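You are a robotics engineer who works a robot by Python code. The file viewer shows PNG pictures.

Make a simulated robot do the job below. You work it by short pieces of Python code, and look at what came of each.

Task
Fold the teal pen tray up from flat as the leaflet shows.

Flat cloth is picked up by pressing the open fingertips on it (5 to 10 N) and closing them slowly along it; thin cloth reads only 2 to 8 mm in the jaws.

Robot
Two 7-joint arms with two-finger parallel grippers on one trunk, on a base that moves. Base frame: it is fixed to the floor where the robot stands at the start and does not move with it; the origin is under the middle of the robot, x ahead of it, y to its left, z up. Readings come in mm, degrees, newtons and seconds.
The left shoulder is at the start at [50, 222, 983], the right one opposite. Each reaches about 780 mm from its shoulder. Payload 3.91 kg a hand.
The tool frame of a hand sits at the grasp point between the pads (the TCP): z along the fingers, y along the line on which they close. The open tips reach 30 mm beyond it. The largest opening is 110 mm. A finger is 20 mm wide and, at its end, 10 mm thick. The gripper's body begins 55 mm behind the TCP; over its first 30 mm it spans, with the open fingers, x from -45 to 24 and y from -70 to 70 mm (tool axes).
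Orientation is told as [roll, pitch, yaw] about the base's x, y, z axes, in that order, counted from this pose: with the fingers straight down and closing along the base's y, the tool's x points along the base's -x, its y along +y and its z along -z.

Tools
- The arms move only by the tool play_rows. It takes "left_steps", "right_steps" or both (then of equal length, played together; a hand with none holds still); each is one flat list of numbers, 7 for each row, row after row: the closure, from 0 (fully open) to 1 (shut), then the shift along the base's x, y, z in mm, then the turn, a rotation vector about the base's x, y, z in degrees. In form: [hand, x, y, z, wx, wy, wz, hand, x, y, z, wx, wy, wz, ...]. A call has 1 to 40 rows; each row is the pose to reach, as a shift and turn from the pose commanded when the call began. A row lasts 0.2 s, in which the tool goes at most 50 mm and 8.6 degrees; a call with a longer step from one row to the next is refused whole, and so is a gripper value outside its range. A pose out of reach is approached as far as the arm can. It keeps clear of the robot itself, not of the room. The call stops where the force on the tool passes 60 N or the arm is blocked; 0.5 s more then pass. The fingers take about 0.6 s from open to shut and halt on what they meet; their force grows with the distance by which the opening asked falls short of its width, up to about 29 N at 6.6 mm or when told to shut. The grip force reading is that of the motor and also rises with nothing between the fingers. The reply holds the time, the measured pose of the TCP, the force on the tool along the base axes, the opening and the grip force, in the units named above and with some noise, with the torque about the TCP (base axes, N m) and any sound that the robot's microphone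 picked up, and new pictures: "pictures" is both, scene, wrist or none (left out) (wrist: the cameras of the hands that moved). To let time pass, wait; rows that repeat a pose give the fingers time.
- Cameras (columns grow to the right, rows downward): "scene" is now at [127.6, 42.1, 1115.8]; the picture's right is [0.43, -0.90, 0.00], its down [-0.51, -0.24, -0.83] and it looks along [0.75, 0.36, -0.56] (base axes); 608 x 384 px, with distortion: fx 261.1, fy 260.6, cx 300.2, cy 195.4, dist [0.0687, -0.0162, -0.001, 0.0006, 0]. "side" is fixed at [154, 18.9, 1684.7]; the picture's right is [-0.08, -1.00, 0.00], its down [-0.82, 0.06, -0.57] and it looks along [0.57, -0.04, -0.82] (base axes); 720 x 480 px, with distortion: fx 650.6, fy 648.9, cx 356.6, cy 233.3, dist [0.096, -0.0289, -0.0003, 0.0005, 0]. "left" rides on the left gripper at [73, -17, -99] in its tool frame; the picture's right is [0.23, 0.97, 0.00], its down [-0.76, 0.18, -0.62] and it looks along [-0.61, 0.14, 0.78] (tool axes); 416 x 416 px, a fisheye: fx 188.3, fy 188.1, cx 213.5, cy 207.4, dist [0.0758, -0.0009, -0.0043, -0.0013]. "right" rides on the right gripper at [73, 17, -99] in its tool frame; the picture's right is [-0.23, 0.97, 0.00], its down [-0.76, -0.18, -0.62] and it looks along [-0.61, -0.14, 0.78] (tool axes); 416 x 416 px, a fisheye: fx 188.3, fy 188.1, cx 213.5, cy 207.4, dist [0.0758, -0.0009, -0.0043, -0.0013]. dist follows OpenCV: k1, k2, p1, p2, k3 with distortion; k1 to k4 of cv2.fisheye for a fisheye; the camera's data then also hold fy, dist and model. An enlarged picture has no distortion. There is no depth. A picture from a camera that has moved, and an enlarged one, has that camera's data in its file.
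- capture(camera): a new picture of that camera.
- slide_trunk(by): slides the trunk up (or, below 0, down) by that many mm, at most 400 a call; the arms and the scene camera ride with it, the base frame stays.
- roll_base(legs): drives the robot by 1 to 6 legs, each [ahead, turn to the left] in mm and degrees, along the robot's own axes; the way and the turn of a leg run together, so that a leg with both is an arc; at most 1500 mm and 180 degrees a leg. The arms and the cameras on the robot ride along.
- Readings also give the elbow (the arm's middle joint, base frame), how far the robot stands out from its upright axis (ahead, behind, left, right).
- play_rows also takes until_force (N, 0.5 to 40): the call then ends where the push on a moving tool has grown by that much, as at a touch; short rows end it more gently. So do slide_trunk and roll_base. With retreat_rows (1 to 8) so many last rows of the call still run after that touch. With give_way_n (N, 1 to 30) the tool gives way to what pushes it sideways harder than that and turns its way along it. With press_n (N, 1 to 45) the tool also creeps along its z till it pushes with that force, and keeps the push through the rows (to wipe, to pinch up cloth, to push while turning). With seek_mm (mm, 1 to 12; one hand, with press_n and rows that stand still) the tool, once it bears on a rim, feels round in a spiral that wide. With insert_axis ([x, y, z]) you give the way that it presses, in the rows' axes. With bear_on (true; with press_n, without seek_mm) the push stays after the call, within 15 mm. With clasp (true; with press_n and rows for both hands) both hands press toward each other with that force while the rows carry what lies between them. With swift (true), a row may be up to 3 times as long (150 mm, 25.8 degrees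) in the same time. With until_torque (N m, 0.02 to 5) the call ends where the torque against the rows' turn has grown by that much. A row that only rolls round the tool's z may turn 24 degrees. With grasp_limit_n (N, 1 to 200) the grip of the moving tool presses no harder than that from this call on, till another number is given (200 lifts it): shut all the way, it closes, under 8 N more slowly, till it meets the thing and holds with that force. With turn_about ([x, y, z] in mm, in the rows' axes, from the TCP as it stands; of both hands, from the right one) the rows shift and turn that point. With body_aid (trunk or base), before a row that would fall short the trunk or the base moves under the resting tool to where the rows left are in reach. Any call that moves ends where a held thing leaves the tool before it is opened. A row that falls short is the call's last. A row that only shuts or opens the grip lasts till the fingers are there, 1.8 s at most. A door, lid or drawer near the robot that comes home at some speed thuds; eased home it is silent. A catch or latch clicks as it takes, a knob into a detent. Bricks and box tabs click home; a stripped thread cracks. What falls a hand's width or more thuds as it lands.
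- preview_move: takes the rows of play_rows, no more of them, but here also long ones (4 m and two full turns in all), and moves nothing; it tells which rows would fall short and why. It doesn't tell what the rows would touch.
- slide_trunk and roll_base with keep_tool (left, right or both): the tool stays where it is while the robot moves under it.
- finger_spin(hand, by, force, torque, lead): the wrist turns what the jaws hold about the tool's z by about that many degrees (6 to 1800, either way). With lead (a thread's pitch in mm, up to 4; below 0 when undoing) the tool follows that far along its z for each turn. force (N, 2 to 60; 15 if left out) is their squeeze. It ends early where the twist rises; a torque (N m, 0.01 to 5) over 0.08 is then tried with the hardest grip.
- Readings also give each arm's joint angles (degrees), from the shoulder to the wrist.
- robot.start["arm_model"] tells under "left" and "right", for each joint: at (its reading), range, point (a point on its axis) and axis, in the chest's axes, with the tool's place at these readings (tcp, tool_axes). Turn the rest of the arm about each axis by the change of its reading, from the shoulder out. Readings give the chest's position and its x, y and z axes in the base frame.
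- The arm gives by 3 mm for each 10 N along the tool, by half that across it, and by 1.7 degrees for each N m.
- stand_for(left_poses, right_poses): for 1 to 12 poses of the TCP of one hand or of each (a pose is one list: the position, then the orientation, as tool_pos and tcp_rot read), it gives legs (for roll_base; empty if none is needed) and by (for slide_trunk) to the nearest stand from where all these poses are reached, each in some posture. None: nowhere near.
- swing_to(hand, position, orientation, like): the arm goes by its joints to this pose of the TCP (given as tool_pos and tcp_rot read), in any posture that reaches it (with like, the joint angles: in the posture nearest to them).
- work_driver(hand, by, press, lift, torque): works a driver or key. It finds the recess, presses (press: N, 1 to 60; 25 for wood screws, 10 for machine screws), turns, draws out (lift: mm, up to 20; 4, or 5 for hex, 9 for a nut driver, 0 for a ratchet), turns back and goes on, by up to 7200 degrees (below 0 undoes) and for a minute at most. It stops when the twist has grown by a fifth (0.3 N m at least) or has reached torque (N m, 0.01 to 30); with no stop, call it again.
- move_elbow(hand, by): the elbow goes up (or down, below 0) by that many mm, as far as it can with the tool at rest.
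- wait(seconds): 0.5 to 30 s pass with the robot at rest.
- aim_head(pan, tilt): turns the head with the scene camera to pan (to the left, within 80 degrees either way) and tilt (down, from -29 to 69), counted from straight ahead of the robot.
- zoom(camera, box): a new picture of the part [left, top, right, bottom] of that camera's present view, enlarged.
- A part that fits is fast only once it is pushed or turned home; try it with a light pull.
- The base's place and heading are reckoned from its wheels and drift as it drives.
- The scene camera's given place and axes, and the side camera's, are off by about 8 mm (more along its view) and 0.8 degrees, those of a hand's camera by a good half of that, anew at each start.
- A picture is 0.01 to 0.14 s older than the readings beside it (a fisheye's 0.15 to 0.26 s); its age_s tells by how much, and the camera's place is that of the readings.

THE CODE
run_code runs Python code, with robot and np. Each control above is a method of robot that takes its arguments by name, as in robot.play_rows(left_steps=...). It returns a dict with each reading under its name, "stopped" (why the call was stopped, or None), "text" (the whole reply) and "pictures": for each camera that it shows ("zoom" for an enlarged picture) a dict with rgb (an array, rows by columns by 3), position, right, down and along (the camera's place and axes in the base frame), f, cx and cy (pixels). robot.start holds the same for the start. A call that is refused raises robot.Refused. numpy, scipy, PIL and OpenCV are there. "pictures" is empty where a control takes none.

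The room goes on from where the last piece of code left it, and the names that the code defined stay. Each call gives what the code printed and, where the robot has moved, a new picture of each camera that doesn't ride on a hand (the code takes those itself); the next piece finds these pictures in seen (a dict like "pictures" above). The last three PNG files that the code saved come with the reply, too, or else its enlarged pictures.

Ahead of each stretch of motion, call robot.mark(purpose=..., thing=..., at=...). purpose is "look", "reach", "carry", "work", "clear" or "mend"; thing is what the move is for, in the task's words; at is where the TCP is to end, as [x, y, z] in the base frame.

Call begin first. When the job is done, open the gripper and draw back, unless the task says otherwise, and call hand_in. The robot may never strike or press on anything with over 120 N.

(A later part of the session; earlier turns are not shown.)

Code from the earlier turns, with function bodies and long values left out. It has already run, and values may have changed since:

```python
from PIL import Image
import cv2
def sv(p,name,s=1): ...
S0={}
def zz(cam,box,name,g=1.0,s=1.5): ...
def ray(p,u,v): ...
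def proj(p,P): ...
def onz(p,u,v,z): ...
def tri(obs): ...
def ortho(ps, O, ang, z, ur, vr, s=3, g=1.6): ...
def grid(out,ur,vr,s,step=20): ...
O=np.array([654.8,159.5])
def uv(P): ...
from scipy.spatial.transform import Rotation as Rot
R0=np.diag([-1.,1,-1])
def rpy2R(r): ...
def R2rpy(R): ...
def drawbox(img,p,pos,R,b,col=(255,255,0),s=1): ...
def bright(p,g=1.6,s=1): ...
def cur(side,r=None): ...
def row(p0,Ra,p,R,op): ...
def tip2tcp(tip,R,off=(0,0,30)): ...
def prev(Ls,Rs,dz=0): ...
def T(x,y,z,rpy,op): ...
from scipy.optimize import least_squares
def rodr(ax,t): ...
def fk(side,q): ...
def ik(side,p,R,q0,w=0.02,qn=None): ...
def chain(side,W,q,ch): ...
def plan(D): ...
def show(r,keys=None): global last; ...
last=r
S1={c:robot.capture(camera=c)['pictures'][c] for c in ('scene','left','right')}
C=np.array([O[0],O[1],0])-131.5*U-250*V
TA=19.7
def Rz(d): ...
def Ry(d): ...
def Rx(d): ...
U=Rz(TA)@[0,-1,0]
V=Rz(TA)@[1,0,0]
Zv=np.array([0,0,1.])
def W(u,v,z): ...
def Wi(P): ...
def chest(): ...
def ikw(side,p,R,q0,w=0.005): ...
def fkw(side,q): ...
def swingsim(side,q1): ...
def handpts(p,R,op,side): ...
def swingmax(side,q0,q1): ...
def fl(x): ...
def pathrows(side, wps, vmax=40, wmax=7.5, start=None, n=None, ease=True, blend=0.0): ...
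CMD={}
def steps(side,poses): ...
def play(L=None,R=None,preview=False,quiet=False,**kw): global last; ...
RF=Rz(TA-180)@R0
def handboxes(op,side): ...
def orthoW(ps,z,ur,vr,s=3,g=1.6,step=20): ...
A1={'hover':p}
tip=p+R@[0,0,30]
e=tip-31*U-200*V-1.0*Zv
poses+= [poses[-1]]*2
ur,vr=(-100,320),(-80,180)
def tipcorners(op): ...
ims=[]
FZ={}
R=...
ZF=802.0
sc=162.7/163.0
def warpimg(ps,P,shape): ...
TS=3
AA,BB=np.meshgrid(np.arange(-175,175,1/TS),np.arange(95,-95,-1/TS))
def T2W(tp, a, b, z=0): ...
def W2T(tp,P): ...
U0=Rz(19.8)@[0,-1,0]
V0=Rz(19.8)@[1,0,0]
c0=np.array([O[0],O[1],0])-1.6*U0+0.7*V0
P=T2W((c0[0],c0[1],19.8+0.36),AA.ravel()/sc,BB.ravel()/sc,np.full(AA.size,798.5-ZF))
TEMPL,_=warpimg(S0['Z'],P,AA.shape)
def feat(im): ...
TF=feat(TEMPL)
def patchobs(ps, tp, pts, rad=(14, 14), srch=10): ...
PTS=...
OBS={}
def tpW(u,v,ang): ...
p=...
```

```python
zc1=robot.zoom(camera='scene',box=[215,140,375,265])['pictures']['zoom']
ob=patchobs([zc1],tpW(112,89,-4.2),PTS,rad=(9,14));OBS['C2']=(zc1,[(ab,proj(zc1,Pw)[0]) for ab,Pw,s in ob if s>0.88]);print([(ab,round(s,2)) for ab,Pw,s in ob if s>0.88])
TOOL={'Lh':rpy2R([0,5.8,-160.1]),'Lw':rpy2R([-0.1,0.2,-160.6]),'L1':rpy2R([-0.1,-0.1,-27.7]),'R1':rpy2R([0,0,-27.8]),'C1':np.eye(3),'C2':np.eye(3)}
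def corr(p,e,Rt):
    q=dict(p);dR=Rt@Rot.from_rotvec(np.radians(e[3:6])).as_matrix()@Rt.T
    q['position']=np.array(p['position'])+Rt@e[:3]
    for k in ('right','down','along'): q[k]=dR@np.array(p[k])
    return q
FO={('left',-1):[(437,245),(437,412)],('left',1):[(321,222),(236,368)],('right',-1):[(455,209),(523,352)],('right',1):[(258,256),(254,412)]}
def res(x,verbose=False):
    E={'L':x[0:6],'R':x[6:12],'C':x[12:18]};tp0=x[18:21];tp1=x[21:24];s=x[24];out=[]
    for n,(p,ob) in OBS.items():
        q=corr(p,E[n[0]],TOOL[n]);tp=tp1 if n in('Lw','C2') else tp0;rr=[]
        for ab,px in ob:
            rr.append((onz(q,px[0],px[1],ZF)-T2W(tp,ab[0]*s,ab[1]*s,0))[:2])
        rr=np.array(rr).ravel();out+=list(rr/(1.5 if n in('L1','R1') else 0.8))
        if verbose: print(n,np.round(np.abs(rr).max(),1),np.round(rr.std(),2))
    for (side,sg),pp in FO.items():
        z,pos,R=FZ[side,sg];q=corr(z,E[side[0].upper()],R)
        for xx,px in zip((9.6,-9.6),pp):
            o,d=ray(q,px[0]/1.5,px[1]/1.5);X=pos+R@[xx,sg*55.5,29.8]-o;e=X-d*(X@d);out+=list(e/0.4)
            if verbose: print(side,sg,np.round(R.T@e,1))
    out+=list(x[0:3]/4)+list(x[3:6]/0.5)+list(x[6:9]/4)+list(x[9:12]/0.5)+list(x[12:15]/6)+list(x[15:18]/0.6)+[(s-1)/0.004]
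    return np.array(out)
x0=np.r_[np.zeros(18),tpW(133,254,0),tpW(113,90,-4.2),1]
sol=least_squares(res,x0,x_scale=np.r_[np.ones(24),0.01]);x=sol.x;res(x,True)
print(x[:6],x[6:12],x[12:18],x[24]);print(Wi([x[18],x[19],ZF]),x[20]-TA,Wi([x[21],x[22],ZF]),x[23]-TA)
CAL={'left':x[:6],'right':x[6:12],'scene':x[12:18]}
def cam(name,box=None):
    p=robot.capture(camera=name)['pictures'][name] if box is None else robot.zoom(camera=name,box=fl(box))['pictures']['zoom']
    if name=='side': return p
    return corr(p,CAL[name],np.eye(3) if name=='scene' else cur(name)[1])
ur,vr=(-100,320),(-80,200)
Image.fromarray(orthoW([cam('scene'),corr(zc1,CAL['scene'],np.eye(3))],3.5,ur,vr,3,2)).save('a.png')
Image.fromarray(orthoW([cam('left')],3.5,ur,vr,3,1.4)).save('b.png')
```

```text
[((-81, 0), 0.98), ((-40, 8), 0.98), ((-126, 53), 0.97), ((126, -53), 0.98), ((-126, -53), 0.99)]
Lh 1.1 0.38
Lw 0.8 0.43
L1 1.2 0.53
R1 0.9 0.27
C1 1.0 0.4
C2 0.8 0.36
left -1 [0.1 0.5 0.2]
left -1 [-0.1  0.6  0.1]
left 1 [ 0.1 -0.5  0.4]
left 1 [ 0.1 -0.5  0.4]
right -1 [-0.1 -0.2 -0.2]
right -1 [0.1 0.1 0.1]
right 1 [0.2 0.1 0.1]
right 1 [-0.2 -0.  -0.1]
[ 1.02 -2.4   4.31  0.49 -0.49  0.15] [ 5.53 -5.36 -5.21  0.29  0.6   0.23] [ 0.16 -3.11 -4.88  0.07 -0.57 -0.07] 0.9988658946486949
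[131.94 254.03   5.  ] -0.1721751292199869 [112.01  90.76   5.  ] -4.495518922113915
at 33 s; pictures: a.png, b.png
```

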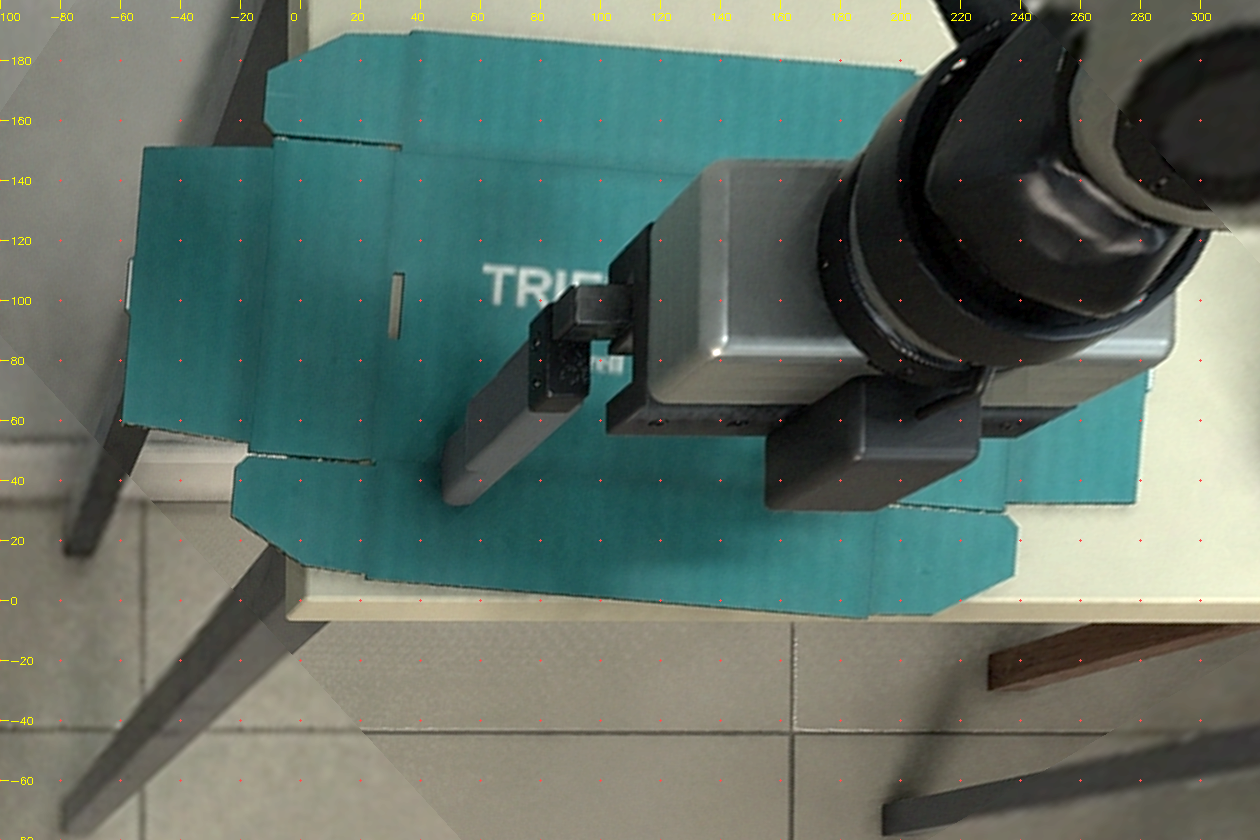

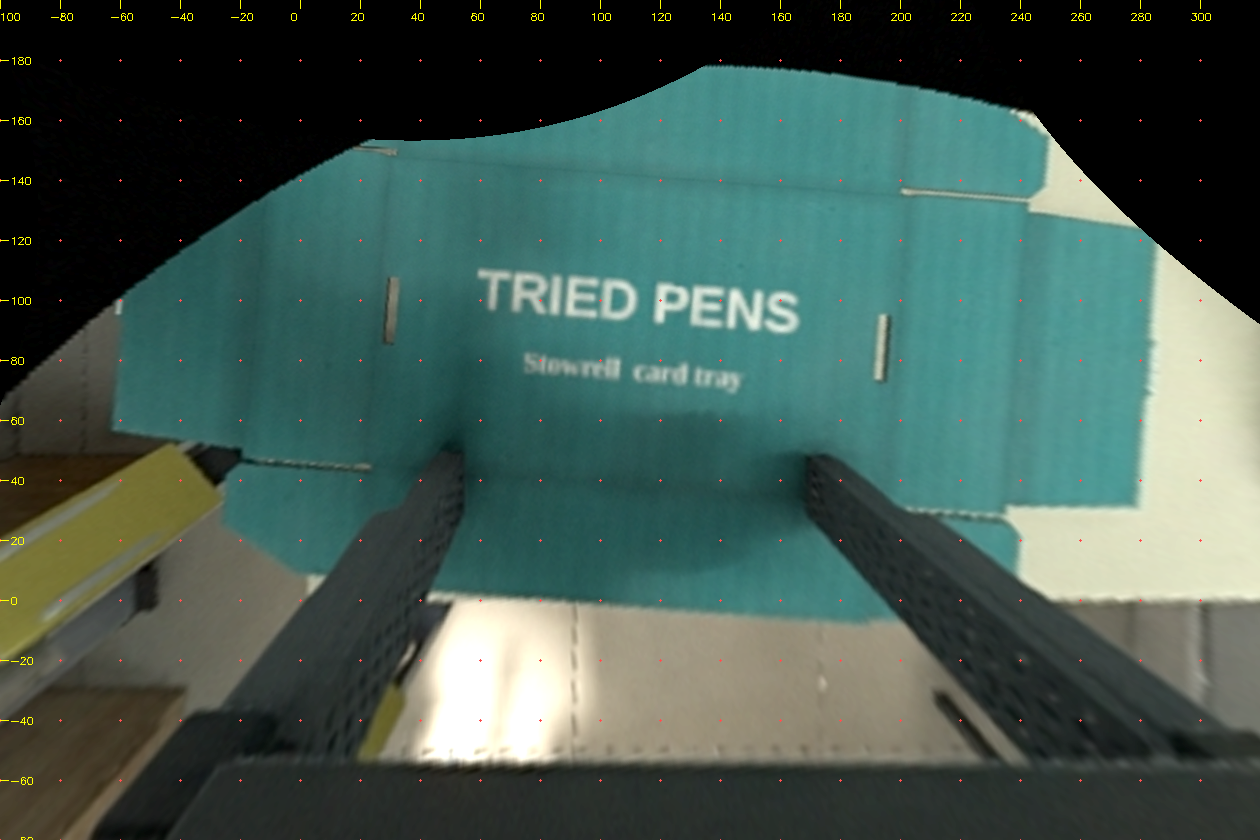

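```python
def findtray(ps,tp,pts=None,thr=0.85,srch=10,verbose=True):
    pts=pts or PTS
    for it in range(2):
        ob=[o for o in patchobs(ps,tp,pts,rad=(9,14),srch=srch if it==0 else 5) if o[2]>thr]
        if len(ob)<2: print('few',ob);return None
        f=lambda x: np.concatenate([(T2W(x,*ab,0)-Pw)[:2] for ab,Pw,s in ob])
        s=least_squares(f,np.array(tp,float),loss='soft_l1');tp=tuple(s.x)
    if verbose: print('tray u,v',Wi([tp[0],tp[1],ZF])[:2],'turn %.1f'%(tp[2]-TA),'n',len(ob),'res %.1f'%np.abs(s.fun).max())
    return tp
def tipof(side):
    p,R=cur(side);return p+R@[0,0,30],R
tp=tuple(x[21:24])
tip,R=tipof('left')
Rh=Rz(tp[2]-180)@R0;h1=T2W(tp,6,-8,0)
robot.mark(purpose='mend',thing='flat teal pen tray',at=fl(tip2tcp(h1,Rh)))
poses=[(tip2tcp(t,Rr),Rr,110) for t,Rr in [(tip+3*Zv,R),(tip+0.2*(h1-tip)+6*Zv,R),(tip+0.7*(h1-tip)+7*Zv,Rh),(h1+4*Zv,Rh),(h1+0.5*Zv,Rh),(h1-1.5*Zv,Rh)]]
r=play(L=poses,quiet=True);print(r['left_wrist_force'],r['stopped'])
tp1=tpW(110,53,0);Re=Rz(tp1[2]-180)@R0;e=T2W(tp1,6,-8,-1.5)
robot.mark(purpose='carry',thing='flat teal pen tray',at=fl(tip2tcp(e,Re)))
poses=[poses[-1]]*3+pathrows('left',[(tip2tcp(e,Re),Re,110)],vmax=7,start=poses[-1]);poses+=[poses[-1]]*2
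r=play(L=poses,press_n=14,bear_on=True)
pl=cam('left');tp=findtray([pl],tp1,srch=20)
print(W2T(tp,tipof('left')[0]))
Image.fromarray(orthoW([pl],5,(-100,320),(-80,200),3,1.4)).save('b.png')
```

```text
[-0.4, -0.2, 6.0] None
time: 37.3
left_tool_pos: [460.0, 105.4, 832.4]
left_tcp_rot: [0.0, 0.1, -160.2]
left_wrist_force: [4.7, 1.0, 13.9]
left_mean force: [4.58, 1.39, 13.51]
left_still pressing with: 14
left_wrist_torque: [0.38, -0.04, -0.13]
left_opening: 109.8
left_gripper_force: 0.1
left_joint angles: [79.5, 5.3, -101.2, 78.4, 81.8, -76.2, -57.4]
right_tool_pos: [306.2, 35.6, 832.2]
right_tcp_rot: [-0.5, -55.1, 20.2]
right_wrist_force: [0.2, -0.4, 1.0]
right_mean force: [-0.4, 0.19, 0.14]
right_wrist_torque: [0.03, -0.01, -0.01]
right_opening: 109.9
right_gripper_force: 0.0
right_joint angles: [27.7, 75.5, -77.3, 131.1, -4.9, -18.1, 57.5]
left joints allow a turn about the tool's z of: [110.0, -230.0]
robot x, y, heading: [95.1, 337.2, -27.8]
chest position: [90.9, 337.0, 1151.5]
tray u,v [110.51  65.69] turn -1.6 n 11 res 1.7
[  6.29 -16.87   0.4 ]
at 37 s; pictures: scene, side, b.png
```

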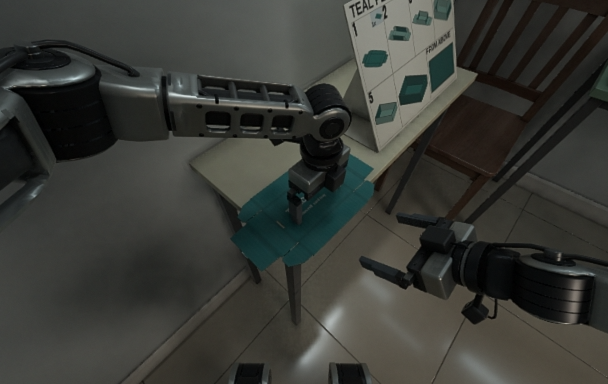

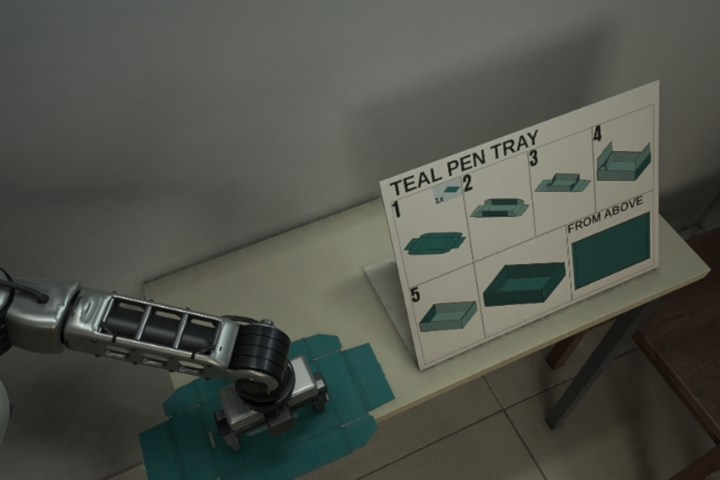

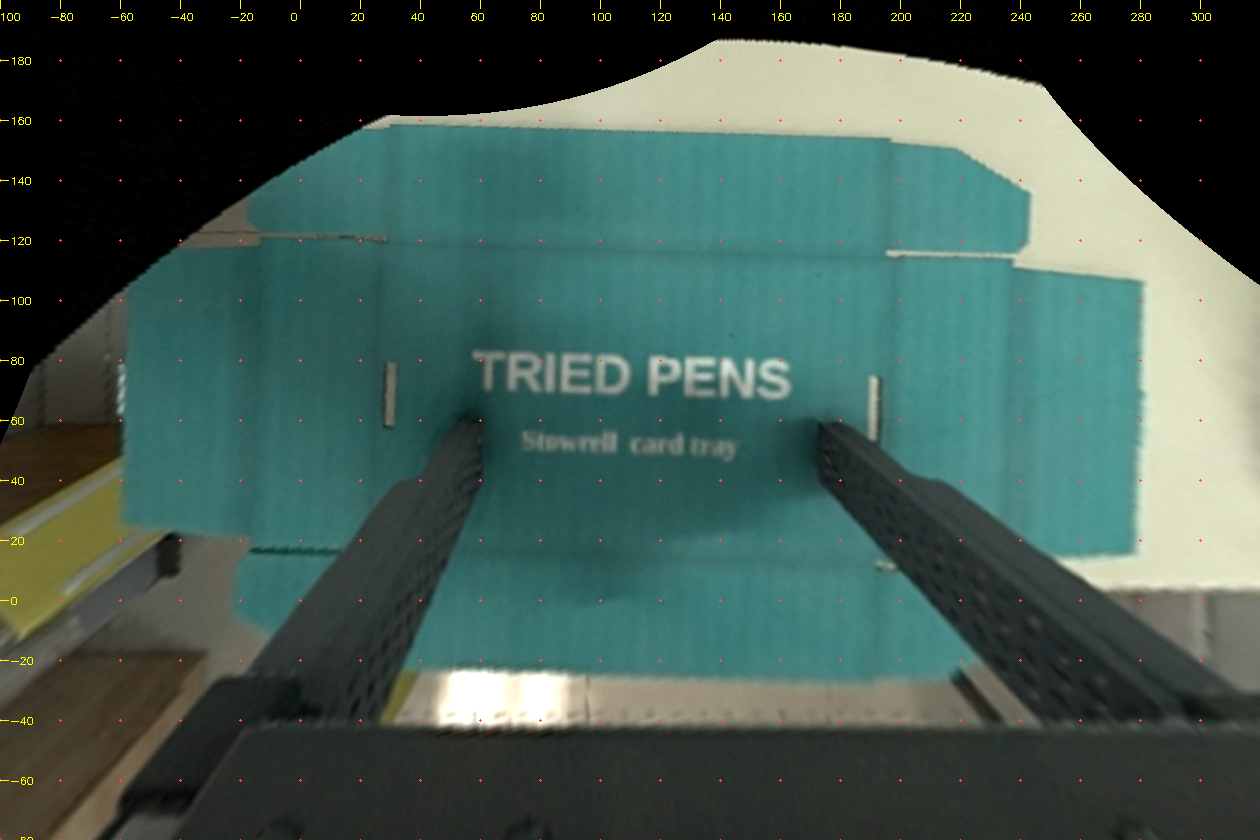

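```python
BW=51.2;AE=84.0;AH=85.5
def traymodel(st):
    # st: walls {-1,1}, ears {(sa,sb)}, ends {sa:(t1,t2,t3)}
    polys={}
    polys['floor']=np.array([[-AH,-BW,0],[AH,-BW,0],[AH,BW,0],[-AH,BW,0]])
    for sa in(-1,1): polys['slot',sa]=np.array([[sa*79.5,-11,0],[sa*83.3,-11,0],[sa*83.3,11,0],[sa*79.5,11,0]])
    for sb in(-1,1):
        t=np.radians(st['w'][sb]);d=np.array([0,sb*np.cos(t),np.sin(t)]);n=np.array([0,-sb*np.sin(t),np.cos(t)]);h=np.array([0,sb*BW,0])
        polys['w',sb]=np.array([h+[a,0,0]+r*d for a,r in[(-AE,0),(AE,0),(AE,40.2),(-AE,40.2)]])
        for sa in(-1,1):
            p=np.radians(st['e'][sa,sb]);e=np.cos(p)*np.array([sa,0,0])+np.sin(p)*n
            polys['e',sa,sb]=np.array([h+[sa*AE,0,0]+x*e+r*d for x,r in[(0,2),(42.5,2),(46.5,6),(46.5,23),(21.5,37),(0,38.7)]])
    for sa in(-1,1):
        h=np.array([sa*AH,0,0.]);t=0
        for k,(ln,w0,w1) in enumerate([(41,52.5,52.5),(5.2,49,49),(37.7,49,46)]):
            t+=np.radians(st['n'][sa][k]);d=np.array([sa*np.cos(t),0,np.sin(t)]);h2=h+ln*d
            polys['n',sa,k]=np.array([h+[0,-w0,0],h+[0,w0,0],h2+[0,w1,0],h2+[0,-w1,0]]);h=h2
        polys['t',sa]=np.array([h+[0,-10,0],h+[0,10,0],h+2*d+[0,8,0],h+2*d+[0,-8,0]])
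    return polys
ST={'w':{-1:0,1:0},'e':{(a,b):0 for a in(-1,1) for b in(-1,1)},'n':{-1:[0,0,0],1:[0,0,0]}}
def overlay(p,tp,st,s=2,g=1.6,col=(255,255,0),keys=None,im=None):
    if im is None: im=bright(p,g,s)
    for k,P in traymodel(st).items():
        if keys and not keys(k): continue
        Q=np.concatenate([np.linspace(P[i],P[(i+1)%len(P)],8) for i in range(len(P))])
        q=(proj(p,T2W(tp,Q[:,0],Q[:,1],Q[:,2]))+0.5)*s-0.5
        cv2.polylines(im,[np.round(q*16).astype(np.int32)],True,col,1,cv2.LINE_AA,4)
    return im
def Tdir(tp,v): Rr=Rz(tp[2]);return v[0]*(Rr@[0,-1,0])+v[1]*(Rr@[1,0,0])+v[2]*Zv
def touch(R,P,n,op=0,fingers=(-1,1)):
    # TCP such that the fingertip corner leading along n lies at P
    cs=np.array([[x,s*y,30] for s in fingers for y in(op/2,op/2+10) for x in(10,-10)],float)@R.T
    k=cs@n;w=np.exp((k-k.max())/1.0);c=(cs*w[:,None]).sum(0)/w.sum();c=c+n*(k.max()-c@n)
    return P-c
def wallpose(tp,sb,th,a,R,r=31):
    t=np.radians(th);d=np.array([0,sb*np.cos(t),np.sin(t)]);n=np.array([0,-sb*np.sin(t),np.cos(t)])
    P=np.array([a,sb*BW,-0.7])+r*d-0.8*n
    nn=n if th>40 else np.array([0,-sb*0.64,0.77])
    return (touch(R,T2W(tp,*P),Tdir(tp,nn)),R,0)
def boxsamples(p,R,op,side,step=8,idx=None):
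    P=[]
    for i,b in enumerate(handboxes(op,side)):
        if idx is not None and i not in idx: continue
        g=[np.linspace(l,h,max(2,int((h-l)/step)+1)) for l,h in b];G=np.stack(np.meshgrid(*g,indexing='ij'),-1)
        m=np.zeros(G.shape[:3],bool);m[[0,-1]]=True;m[:,[0,-1]]=True;m[:,:,[0,-1]]=True;P.append(G[m])
    return np.concatenate(P)@R.T+p
def disthand(P,p,R,op,side,idx=None):
    Q=(P-p)@R;d=1e9
    for i,b in enumerate(handboxes(op,side)):
        if idx is not None and i not in idx: continue
        b=np.array(b,float);e=np.maximum(b[:,0]-Q,Q-b[:,1]);dd=np.linalg.norm(np.maximum(e,0),axis=1)+np.minimum(e.max(1),0);d=min(d,dd.min())
    return d
def hh(L,R_): return disthand(boxsamples(*L,'left'),*R_,'right')
ZT=ZF-1.6
def tabledist(pose,side):
    Q=Wi(boxsamples(*pose,side,5));e=np.stack([1.5-Q[:,0],-0.5-Q[:,1],Q[:,2]-(ZT-C[2]),(ZT-C[2]-30)-Q[:,2]],1)
    return (np.linalg.norm(np.maximum(e,0),axis=1)+np.minimum(e.max(1),0)).min()
RW=Rz(tp[2])@Ry(-55)@R0
arc=[wallpose(tp,-1,th,25,RW,r) for th,r in[(-26,35),(-12,32),(2,31),(16,31),(30,31),(44,31),(58,31),(72,31),(85,31),(96,31),(105,31),(111,31)]]
pre=(arc[0][0]-Tdir(tp,[0,24,0]),RW,0)
app=pathrows('right',[pre],vmax=25)
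back=[wallpose(tp,-1,th,25,RW,31) for th in(105,92,76,62)]
W1=app+[((pre[0]+arc[0][0])/2,RW,0)]+arc+[arc[-1]]+back
Lp=(*cur('left'),110)
print([round(hh(Lp,w)) for w in W1]);print([round(tabledist(w,'right')) for w in W1])
play(R=W1,preview=True)
```

```text
[111, 105, 91, 87, 76, 65, 64, 63, 62, 60, 56, 51, 45, 40, 35, 32, 28, 28, 32, 37, 43, 49]
[82, 64, 48, 40, 29, 17, 17, 16, 18, 19, 19, 17, 16, 15, 15, 15, 14, 14, 15, 16, 15, 17]
preview 22 every row is in reach
at 37 s; pictures: scene, side
```

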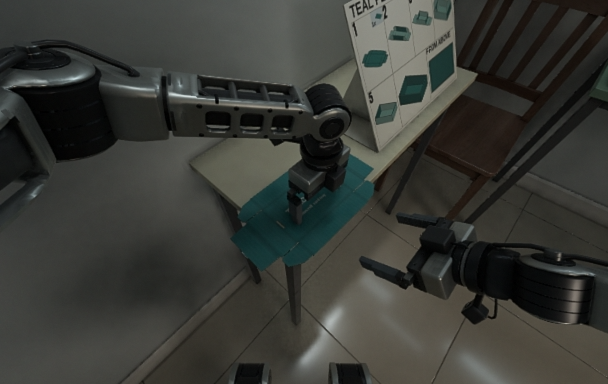

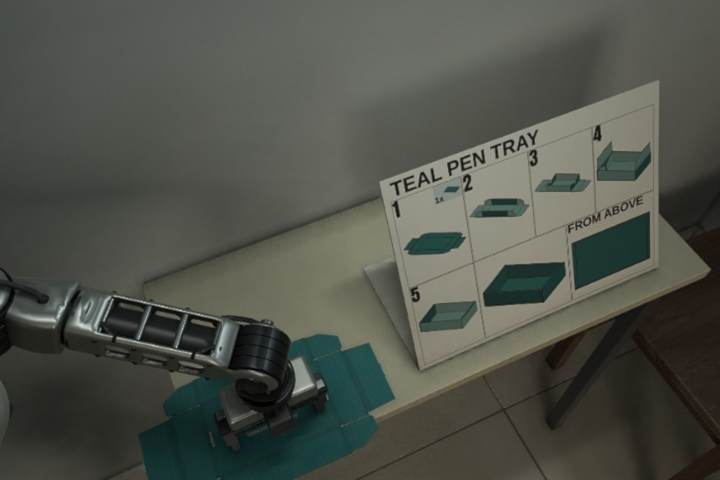

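```python
robot.mark(purpose='reach',thing='near long wall of the teal pen tray',at=fl(arc[0][0]))
r=play(R=app+[((pre[0]+arc[0][0])/2,RW,0),arc[0]],quiet=True);print(r['stopped'],r['right_wrist_force'],r['right_opening'],np.array(r['right_tool_pos'])-arc[0][0])
robot.mark(purpose='work',thing='near long wall of the teal pen tray',at=fl(arc[-1][0]))
r=play(R=arc[1:]+[arc[-1]])
print(np.array(r['right_tool_pos'])-arc[-1][0])
pl=cam('left');tp=findtray([pl],tp) or tp
ST['w'][-1]=111
Image.fromarray(overlay(pl,tp,ST,2.5,1.4)).save('a.png')
q=proj(cam('scene'),T2W(tp,0,-30,20))[0];z=cam('scene',[q[0]-85,q[1]-60,q[0]+85,q[1]+60])
Image.fromarray(overlay(z,tp,ST,2,1.8)).save('b.png')
```

```text
None [0.3, 0.2, -0.3] 0.0 [-0.26  1.02  1.85]
time: 41.4
left_tool_pos: [459.5, 105.2, 832.3]
left_tcp_rot: [0.0, 0.1, -160.2]
left_wrist_force: [4.5, 0.9, 12.3]
left_still pressing with: 14
left_wrist_torque: [0.33, -0.01, -0.16]
left_opening: 109.8
left_gripper_force: 0.1
left_joint angles: [79.4, 5.3, -101.2, 78.4, 81.8, -76.1, -57.4]
right_tool_pos: [413.0, 71.9, 840.0]
right_tcp_rot: [0.1, -54.9, 18.0]
right_wrist_force: [-2.0, -1.2, -0.8]
right_wrist_torque: [-0.01, 0.02, -0.03]
right_opening: 0.0
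right_gripper_force: 23.1
right_joint angles: [44.6, 54.4, -82.6, 121.3, 14.1, -31.7, 47.4]
right joints allow a turn about the tool's z of: [210.0, -290.0]
robot x, y, heading: [95.2, 337.2, -27.8]
chest position: [90.7, 336.9, 1151.6]
[-1.33  1.12  0.31]
tray u,v [110.47  65.12] turn -1.6 n 9 res 1.0
at 41 s; pictures: scene, side, a.png, b.png
```

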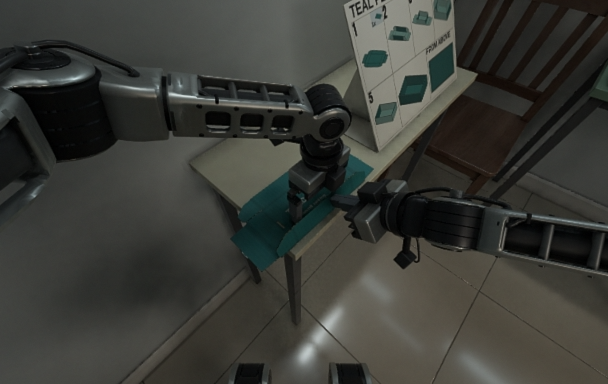

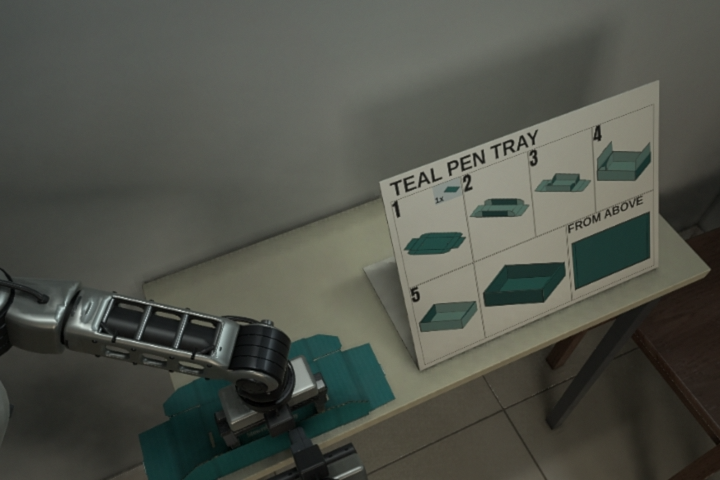

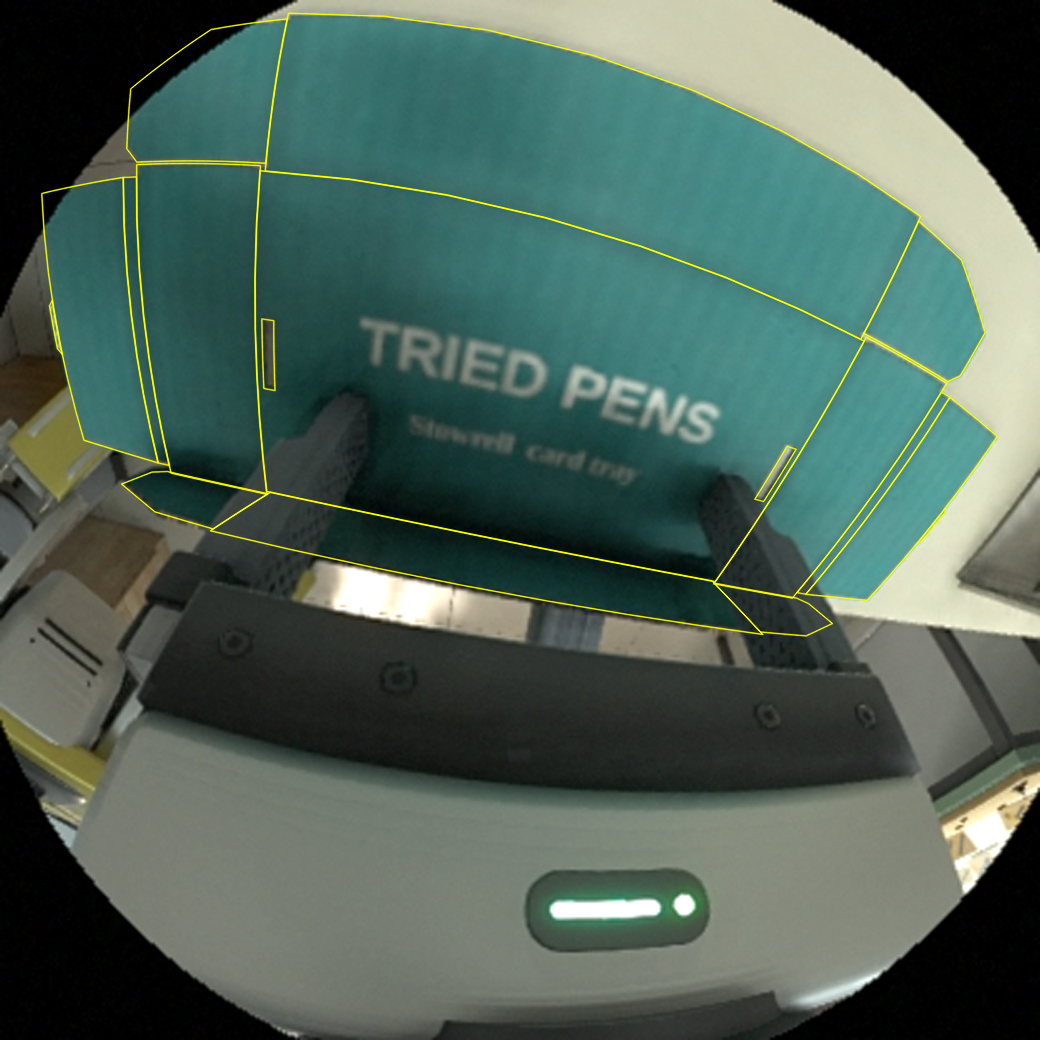

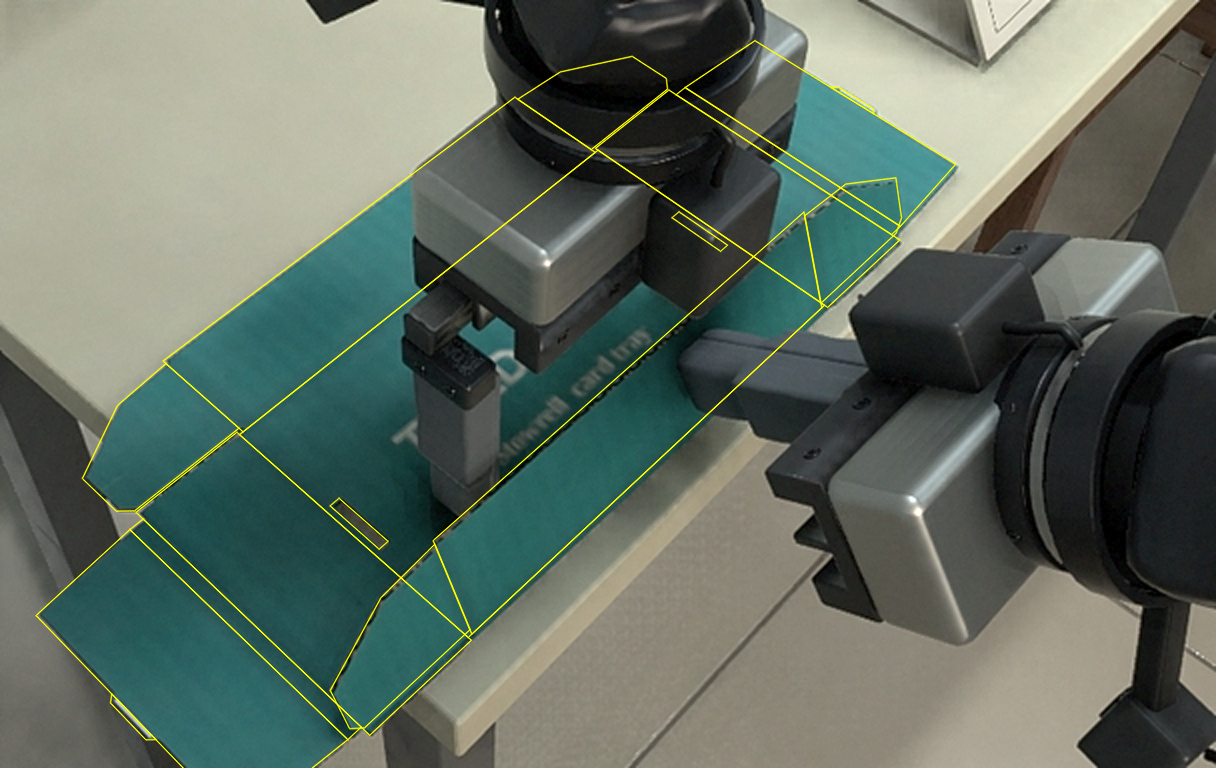

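```python
def tealness(im):
    f=im.astype(np.float32);return np.clip((f[...,1]-f[...,0])/(f[...,1]+f[...,0]+8),0,1)
def samp(F,q): return cv2.remap(F,q[:,0].astype(np.float32)[None],q[:,1].astype(np.float32)[None],cv2.INTER_LINEAR)[0]
def wallangle(p,tp,sb,ar=(-40,40),rng=(40,135)):
    F=tealness(p['rgb']);a=np.linspace(*ar,40);ths=np.arange(*rng,0.5);v=[]
    for th in ths:
        t=np.radians(th);v.append(samp(F,proj(p,T2W(tp,a,np.full(40,sb*(BW+40.2*np.cos(t))),np.full(40,40.2*np.sin(t))))).mean())
    g=np.abs(np.array(v[4:])-np.array(v[:-4]));i=g.argmax();return ths[i+2],g[i]
print('held',wallangle(pl,tp,-1))
r=play(R=back[:3]+[wallpose(tp,-1,68,25,RW,31)],quiet=True);print(r['right_wrist_force'],r['time'])
pl=cam('left');tp=findtray([pl],tp) or tp
th=wallangle(pl,tp,-1);print(th);ST['w'][-1]=th[0]
q=proj(cam('scene'),T2W(tp,0,-30,20))[0];z=cam('scene',[q[0]-85,q[1]-60,q[0]+85,q[1]+60])
Image.fromarray(overlay(z,tp,ST,2,1.8)).save('b.png')
```

```text
held (np.float64(111.0), np.float32(0.23564392))
[0.3, 0.0, -0.8] 42.7
tray u,v [110.46  65.15] turn -1.6 n 9 res 1.0
(np.float64(88.0), np.float32(0.09677638))
at 43 s; pictures: scene, side, b.png
```

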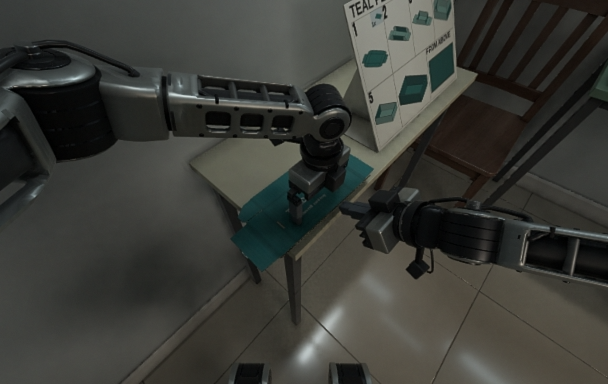

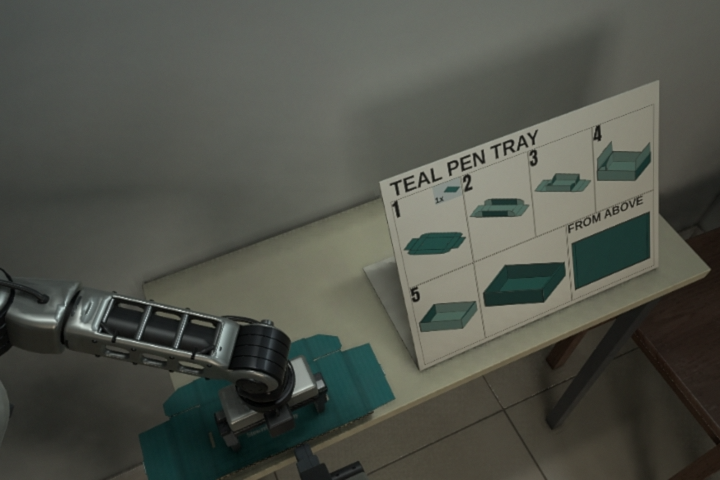

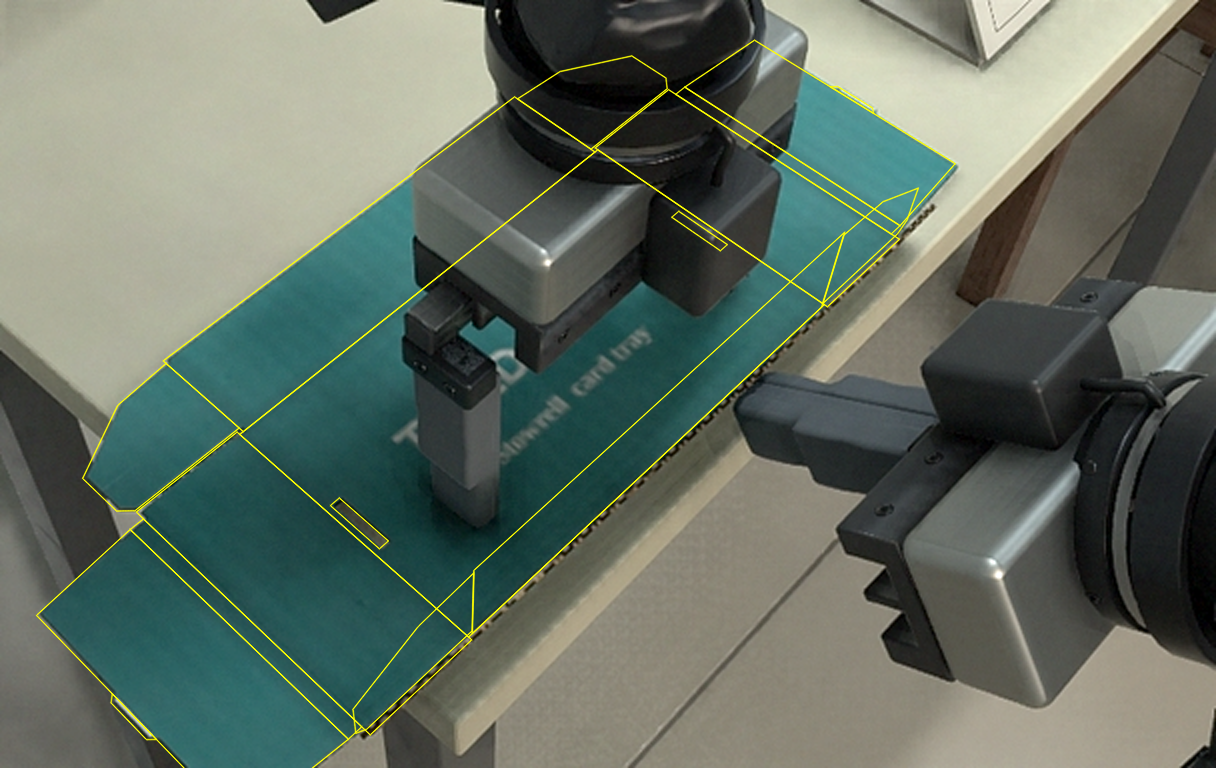

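```python
r=play(R=[wallpose(tp,-1,th,25,RW,31) for th in (56,44)],quiet=True);print(r['right_wrist_force'],r['time'])
z=cam('scene',[q[0]-85,q[1]-60,q[0]+85,q[1]+60])
im=None
for th,col in ((65,(255,255,0)),(55,(255,0,0)),(45,(0,255,255))):
    ST['w'][-1]=th;im=overlay(z,tp,ST,2,1.8,col,keys=lambda k:k in(('w',-1),('e',-1,-1),('e',1,-1)),im=im)
Image.fromarray(im).save('b.png')
pr=cam('right');im=None
for th,col in ((65,(255,255,0)),(55,(255,0,0)),(45,(0,255,255))):
    ST['w'][-1]=th;im=overlay(pr,tp,ST,2.5,1.4,col,keys=lambda k:k in(('w',-1),('e',-1,-1),('e',1,-1)),im=im)
Image.fromarray(im).save('a.png')
```

```text
[-1.3, -0.6, 0.2] 43.4
at 43 s; pictures: scene, side, b.png, a.png
```

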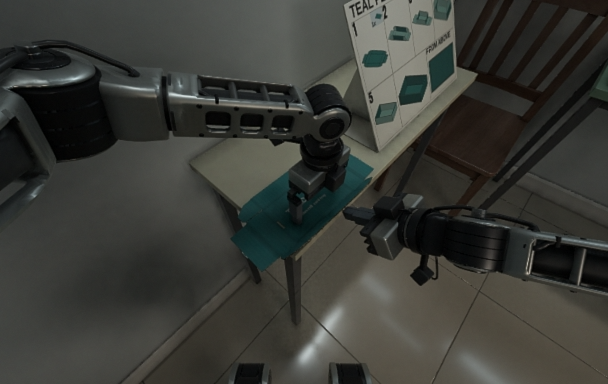

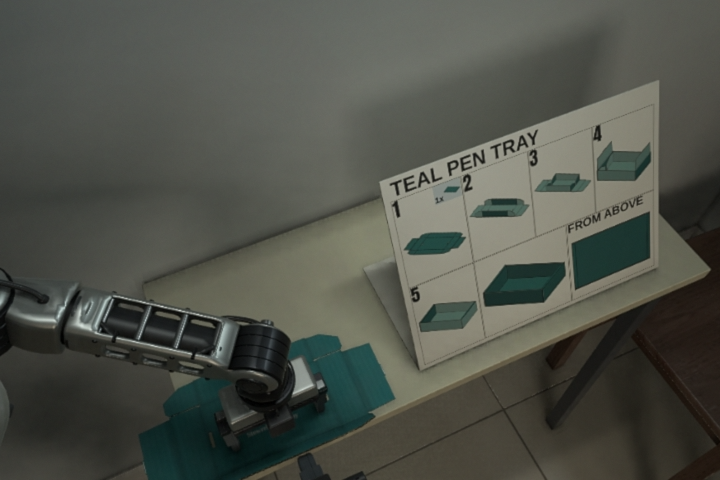

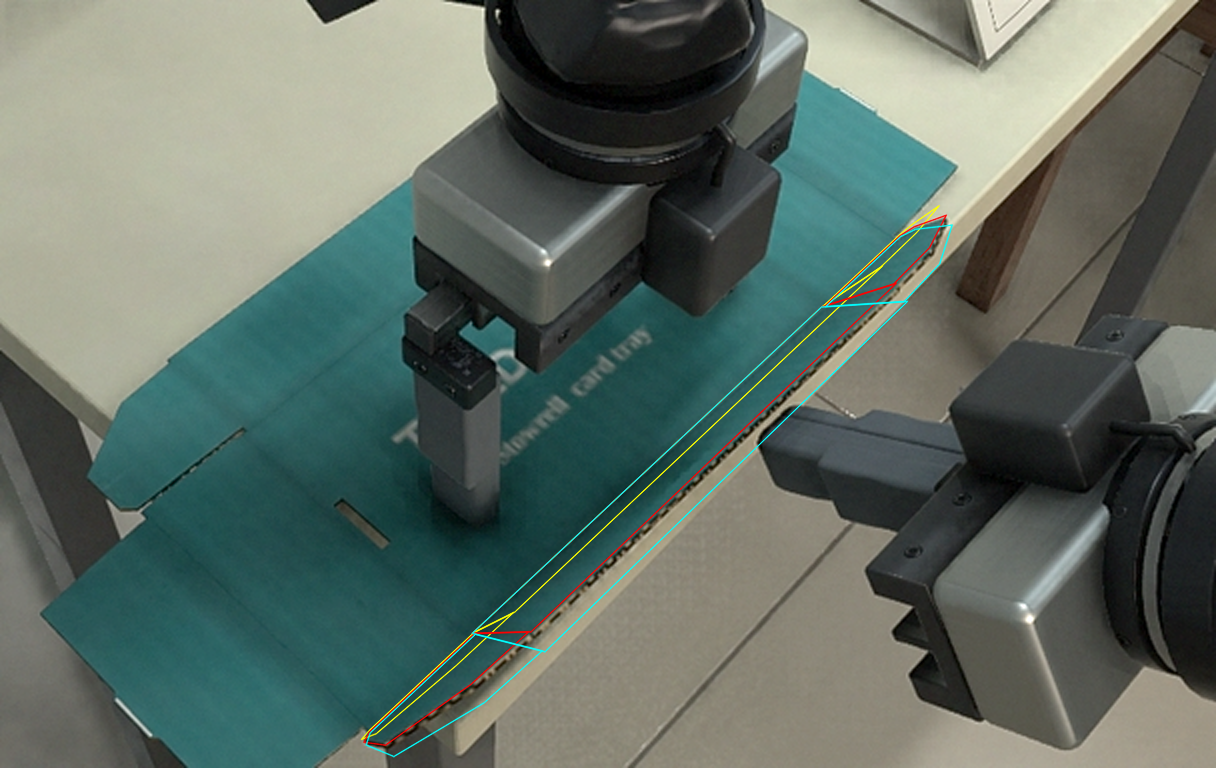

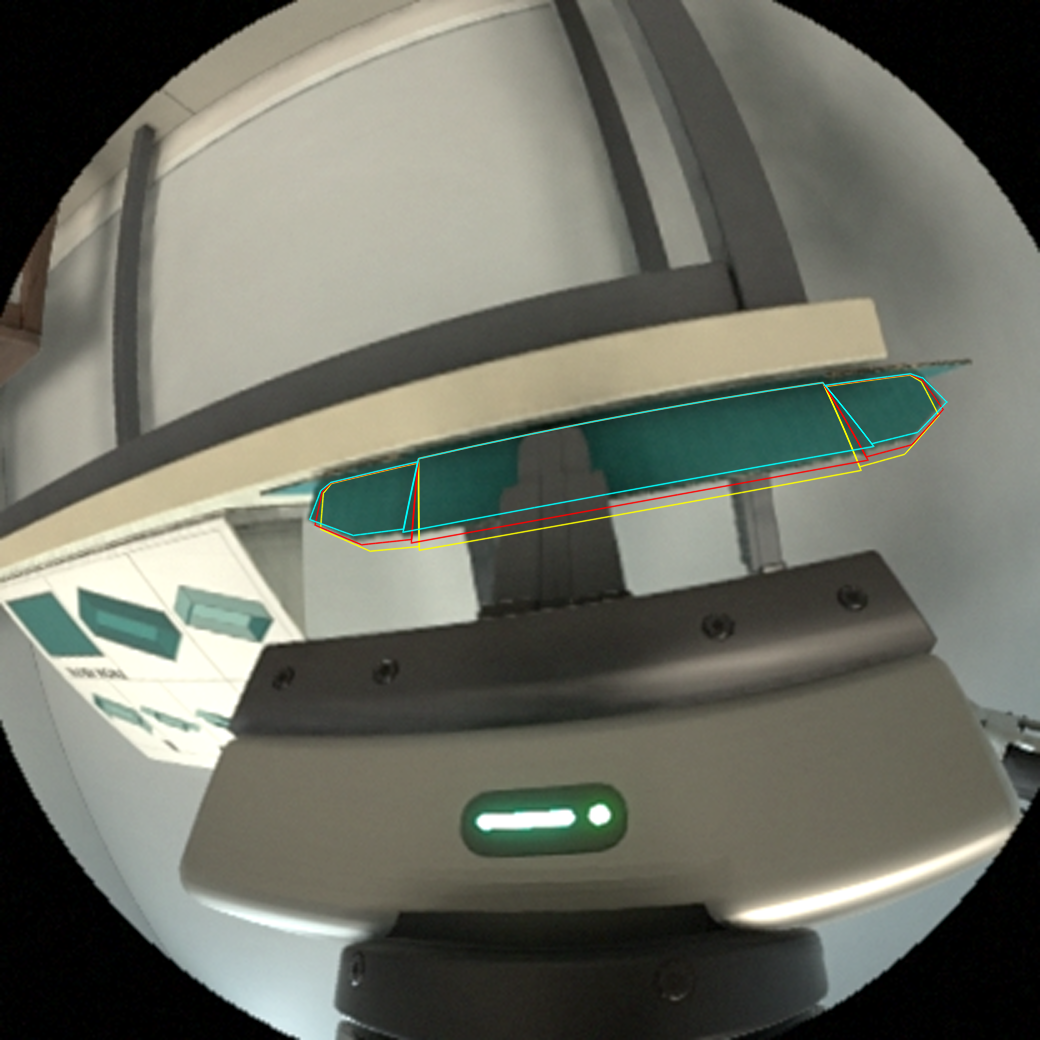

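```python
tip,R=tipof('left');Rh=Rz(tp[2]-180)@R0;h1=T2W(tp,6,14,0)
robot.mark(purpose='reach',thing='floor panel of the teal pen tray',at=fl(tip2tcp(h1,Rh)))
CMD.pop('left',None)
poses=[(tip2tcp(t,Rr),Rr,110) for t,Rr in [(tip+3*Zv,R),(tip+0.2*(h1-tip)+6*Zv,R),(tip+0.7*(h1-tip)+7*Zv,Rh),(h1+4*Zv,Rh),(h1+0.5*Zv,Rh),(h1-2*Zv,Rh),(h1-3.5*Zv,Rh)]]
r=play(L=poses,quiet=True);print(r['left_wrist_force'],r['stopped'])
pl=cam('left');tp=findtray([pl],tp) or tp;print(W2T(tp,tipof('left')[0]))
arc2=[wallpose(tp,-1,th,25,RW,r_) for th,r_ in[(58,31),(76,31),(94,31),(110,31),(122,30),(131,27),(138,25),(144,25)]]
Lp=(*cur('left'),110)
print([round(hh(Lp,w)) for w in arc2]);print([round(tabledist(w,'right')) for w in arc2]);print([np.round(W2T(tp,w[0]+w[1]@[0,0,30])).tolist() for w in arc2])
play(R=arc2,preview=True)
```

```text
[-4.3, 3.3, 21.2] None
tray u,v [109.71  68.22] turn -2.0 n 9 res 0.7
[4.92 5.33 0.3 ]
[66, 58, 52, 45, 39, 33, 31, 30]
[16, 15, 16, 14, 15, 20, 18, 16]
[[25.0, -74.0, 17.0], [25.0, -65.0, 21.0], [25.0, -56.0, 22.0], [25.0, -47.0, 21.0], [25.0, -39.0, 21.0], [25.0, -30.0, 27.0], [25.0, -28.0, 25.0], [25.0, -26.0, 23.0]]
preview 8 every row is in reach
at 45 s; pictures: scene, side
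```

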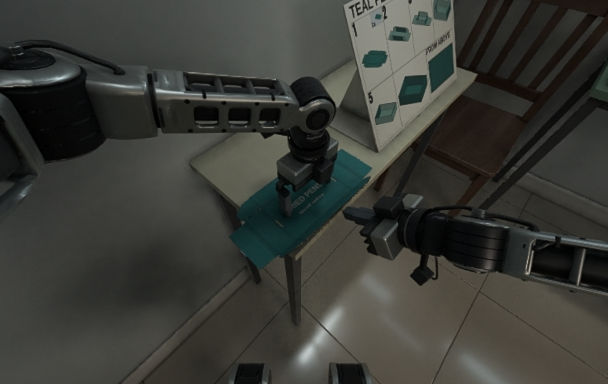

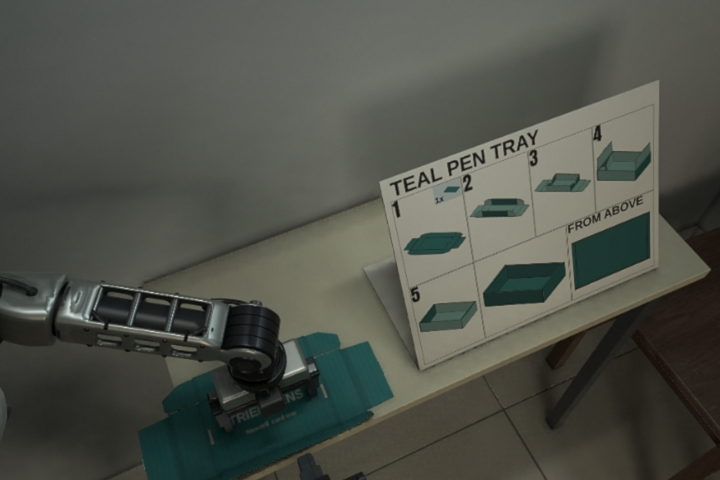

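```python
KZ=0.36
def estcmd(side,lateral_from=None):
    p,R=cur(side);F=np.array(last.get(side+'_mean force') or last[side+'_wrist_force'])
    return p-np.array([0.7*F[0],0.7*F[1],KZ*F[2]]),R
CMD['left']=(poses[-1][0]-3.3*V-4.7*Zv,poses[-1][1]);print(CMD['left'][0],estcmd('left')[0],cur('left')[0])
robot.mark(purpose='work',thing='near long wall of the teal pen tray',at=fl(arc2[-1][0]))
r=play(R=arc2+[arc2[-1]],quiet=True);print(r['stopped'],r['right_wrist_force'],r['left_wrist_force'],np.array(r['right_tool_pos'])-arc2[-1][0])
pl=cam('left');print('held',wallangle(pl,tp,-1,(-40,0),(100,175)))
ST['w'][-1]=144;Image.fromarray(overlay(pl,tp,ST,2.5,1.4)).save('a.png')
bk=[wallpose(tp,-1,th,25,RW,r_) for th,r_ in[(131,27),(113,31),(95,31),(78,31),(64,31)]]
r=play(R=bk,quiet=True)
pl=cam('left');tp=findtray([pl],tp) or tp
z=cam('scene',[q[0]-85,q[1]-60,q[0]+85,q[1]+60])
im=None
for th,col in ((90,(255,255,0)),(80,(255,0,0)),(70,(0,255,255))):
    ST['w'][-1]=th;im=overlay(z,tp,ST,2,1.8,col,keys=lambda k:k in(('w',-1),('e',-1,-1),('e',1,-1)),im=im)
Image.fromarray(im).save('b.png')
```

```text
[485.67 114.05 823.8 ] [486.01 112.99 824.67] [483.  115.3 832.3]
None [-2.8, -0.3, 1.7] [-2.9, 3.2, 19.9] [-2.2   0.52  1.25]
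held (np.float64(137.5), np.float32(0.20050415))
tray u,v [111.18  69.54] turn -1.7 n 9 res 0.6
at 49 s; pictures: scene, side, a.png, b.png
```

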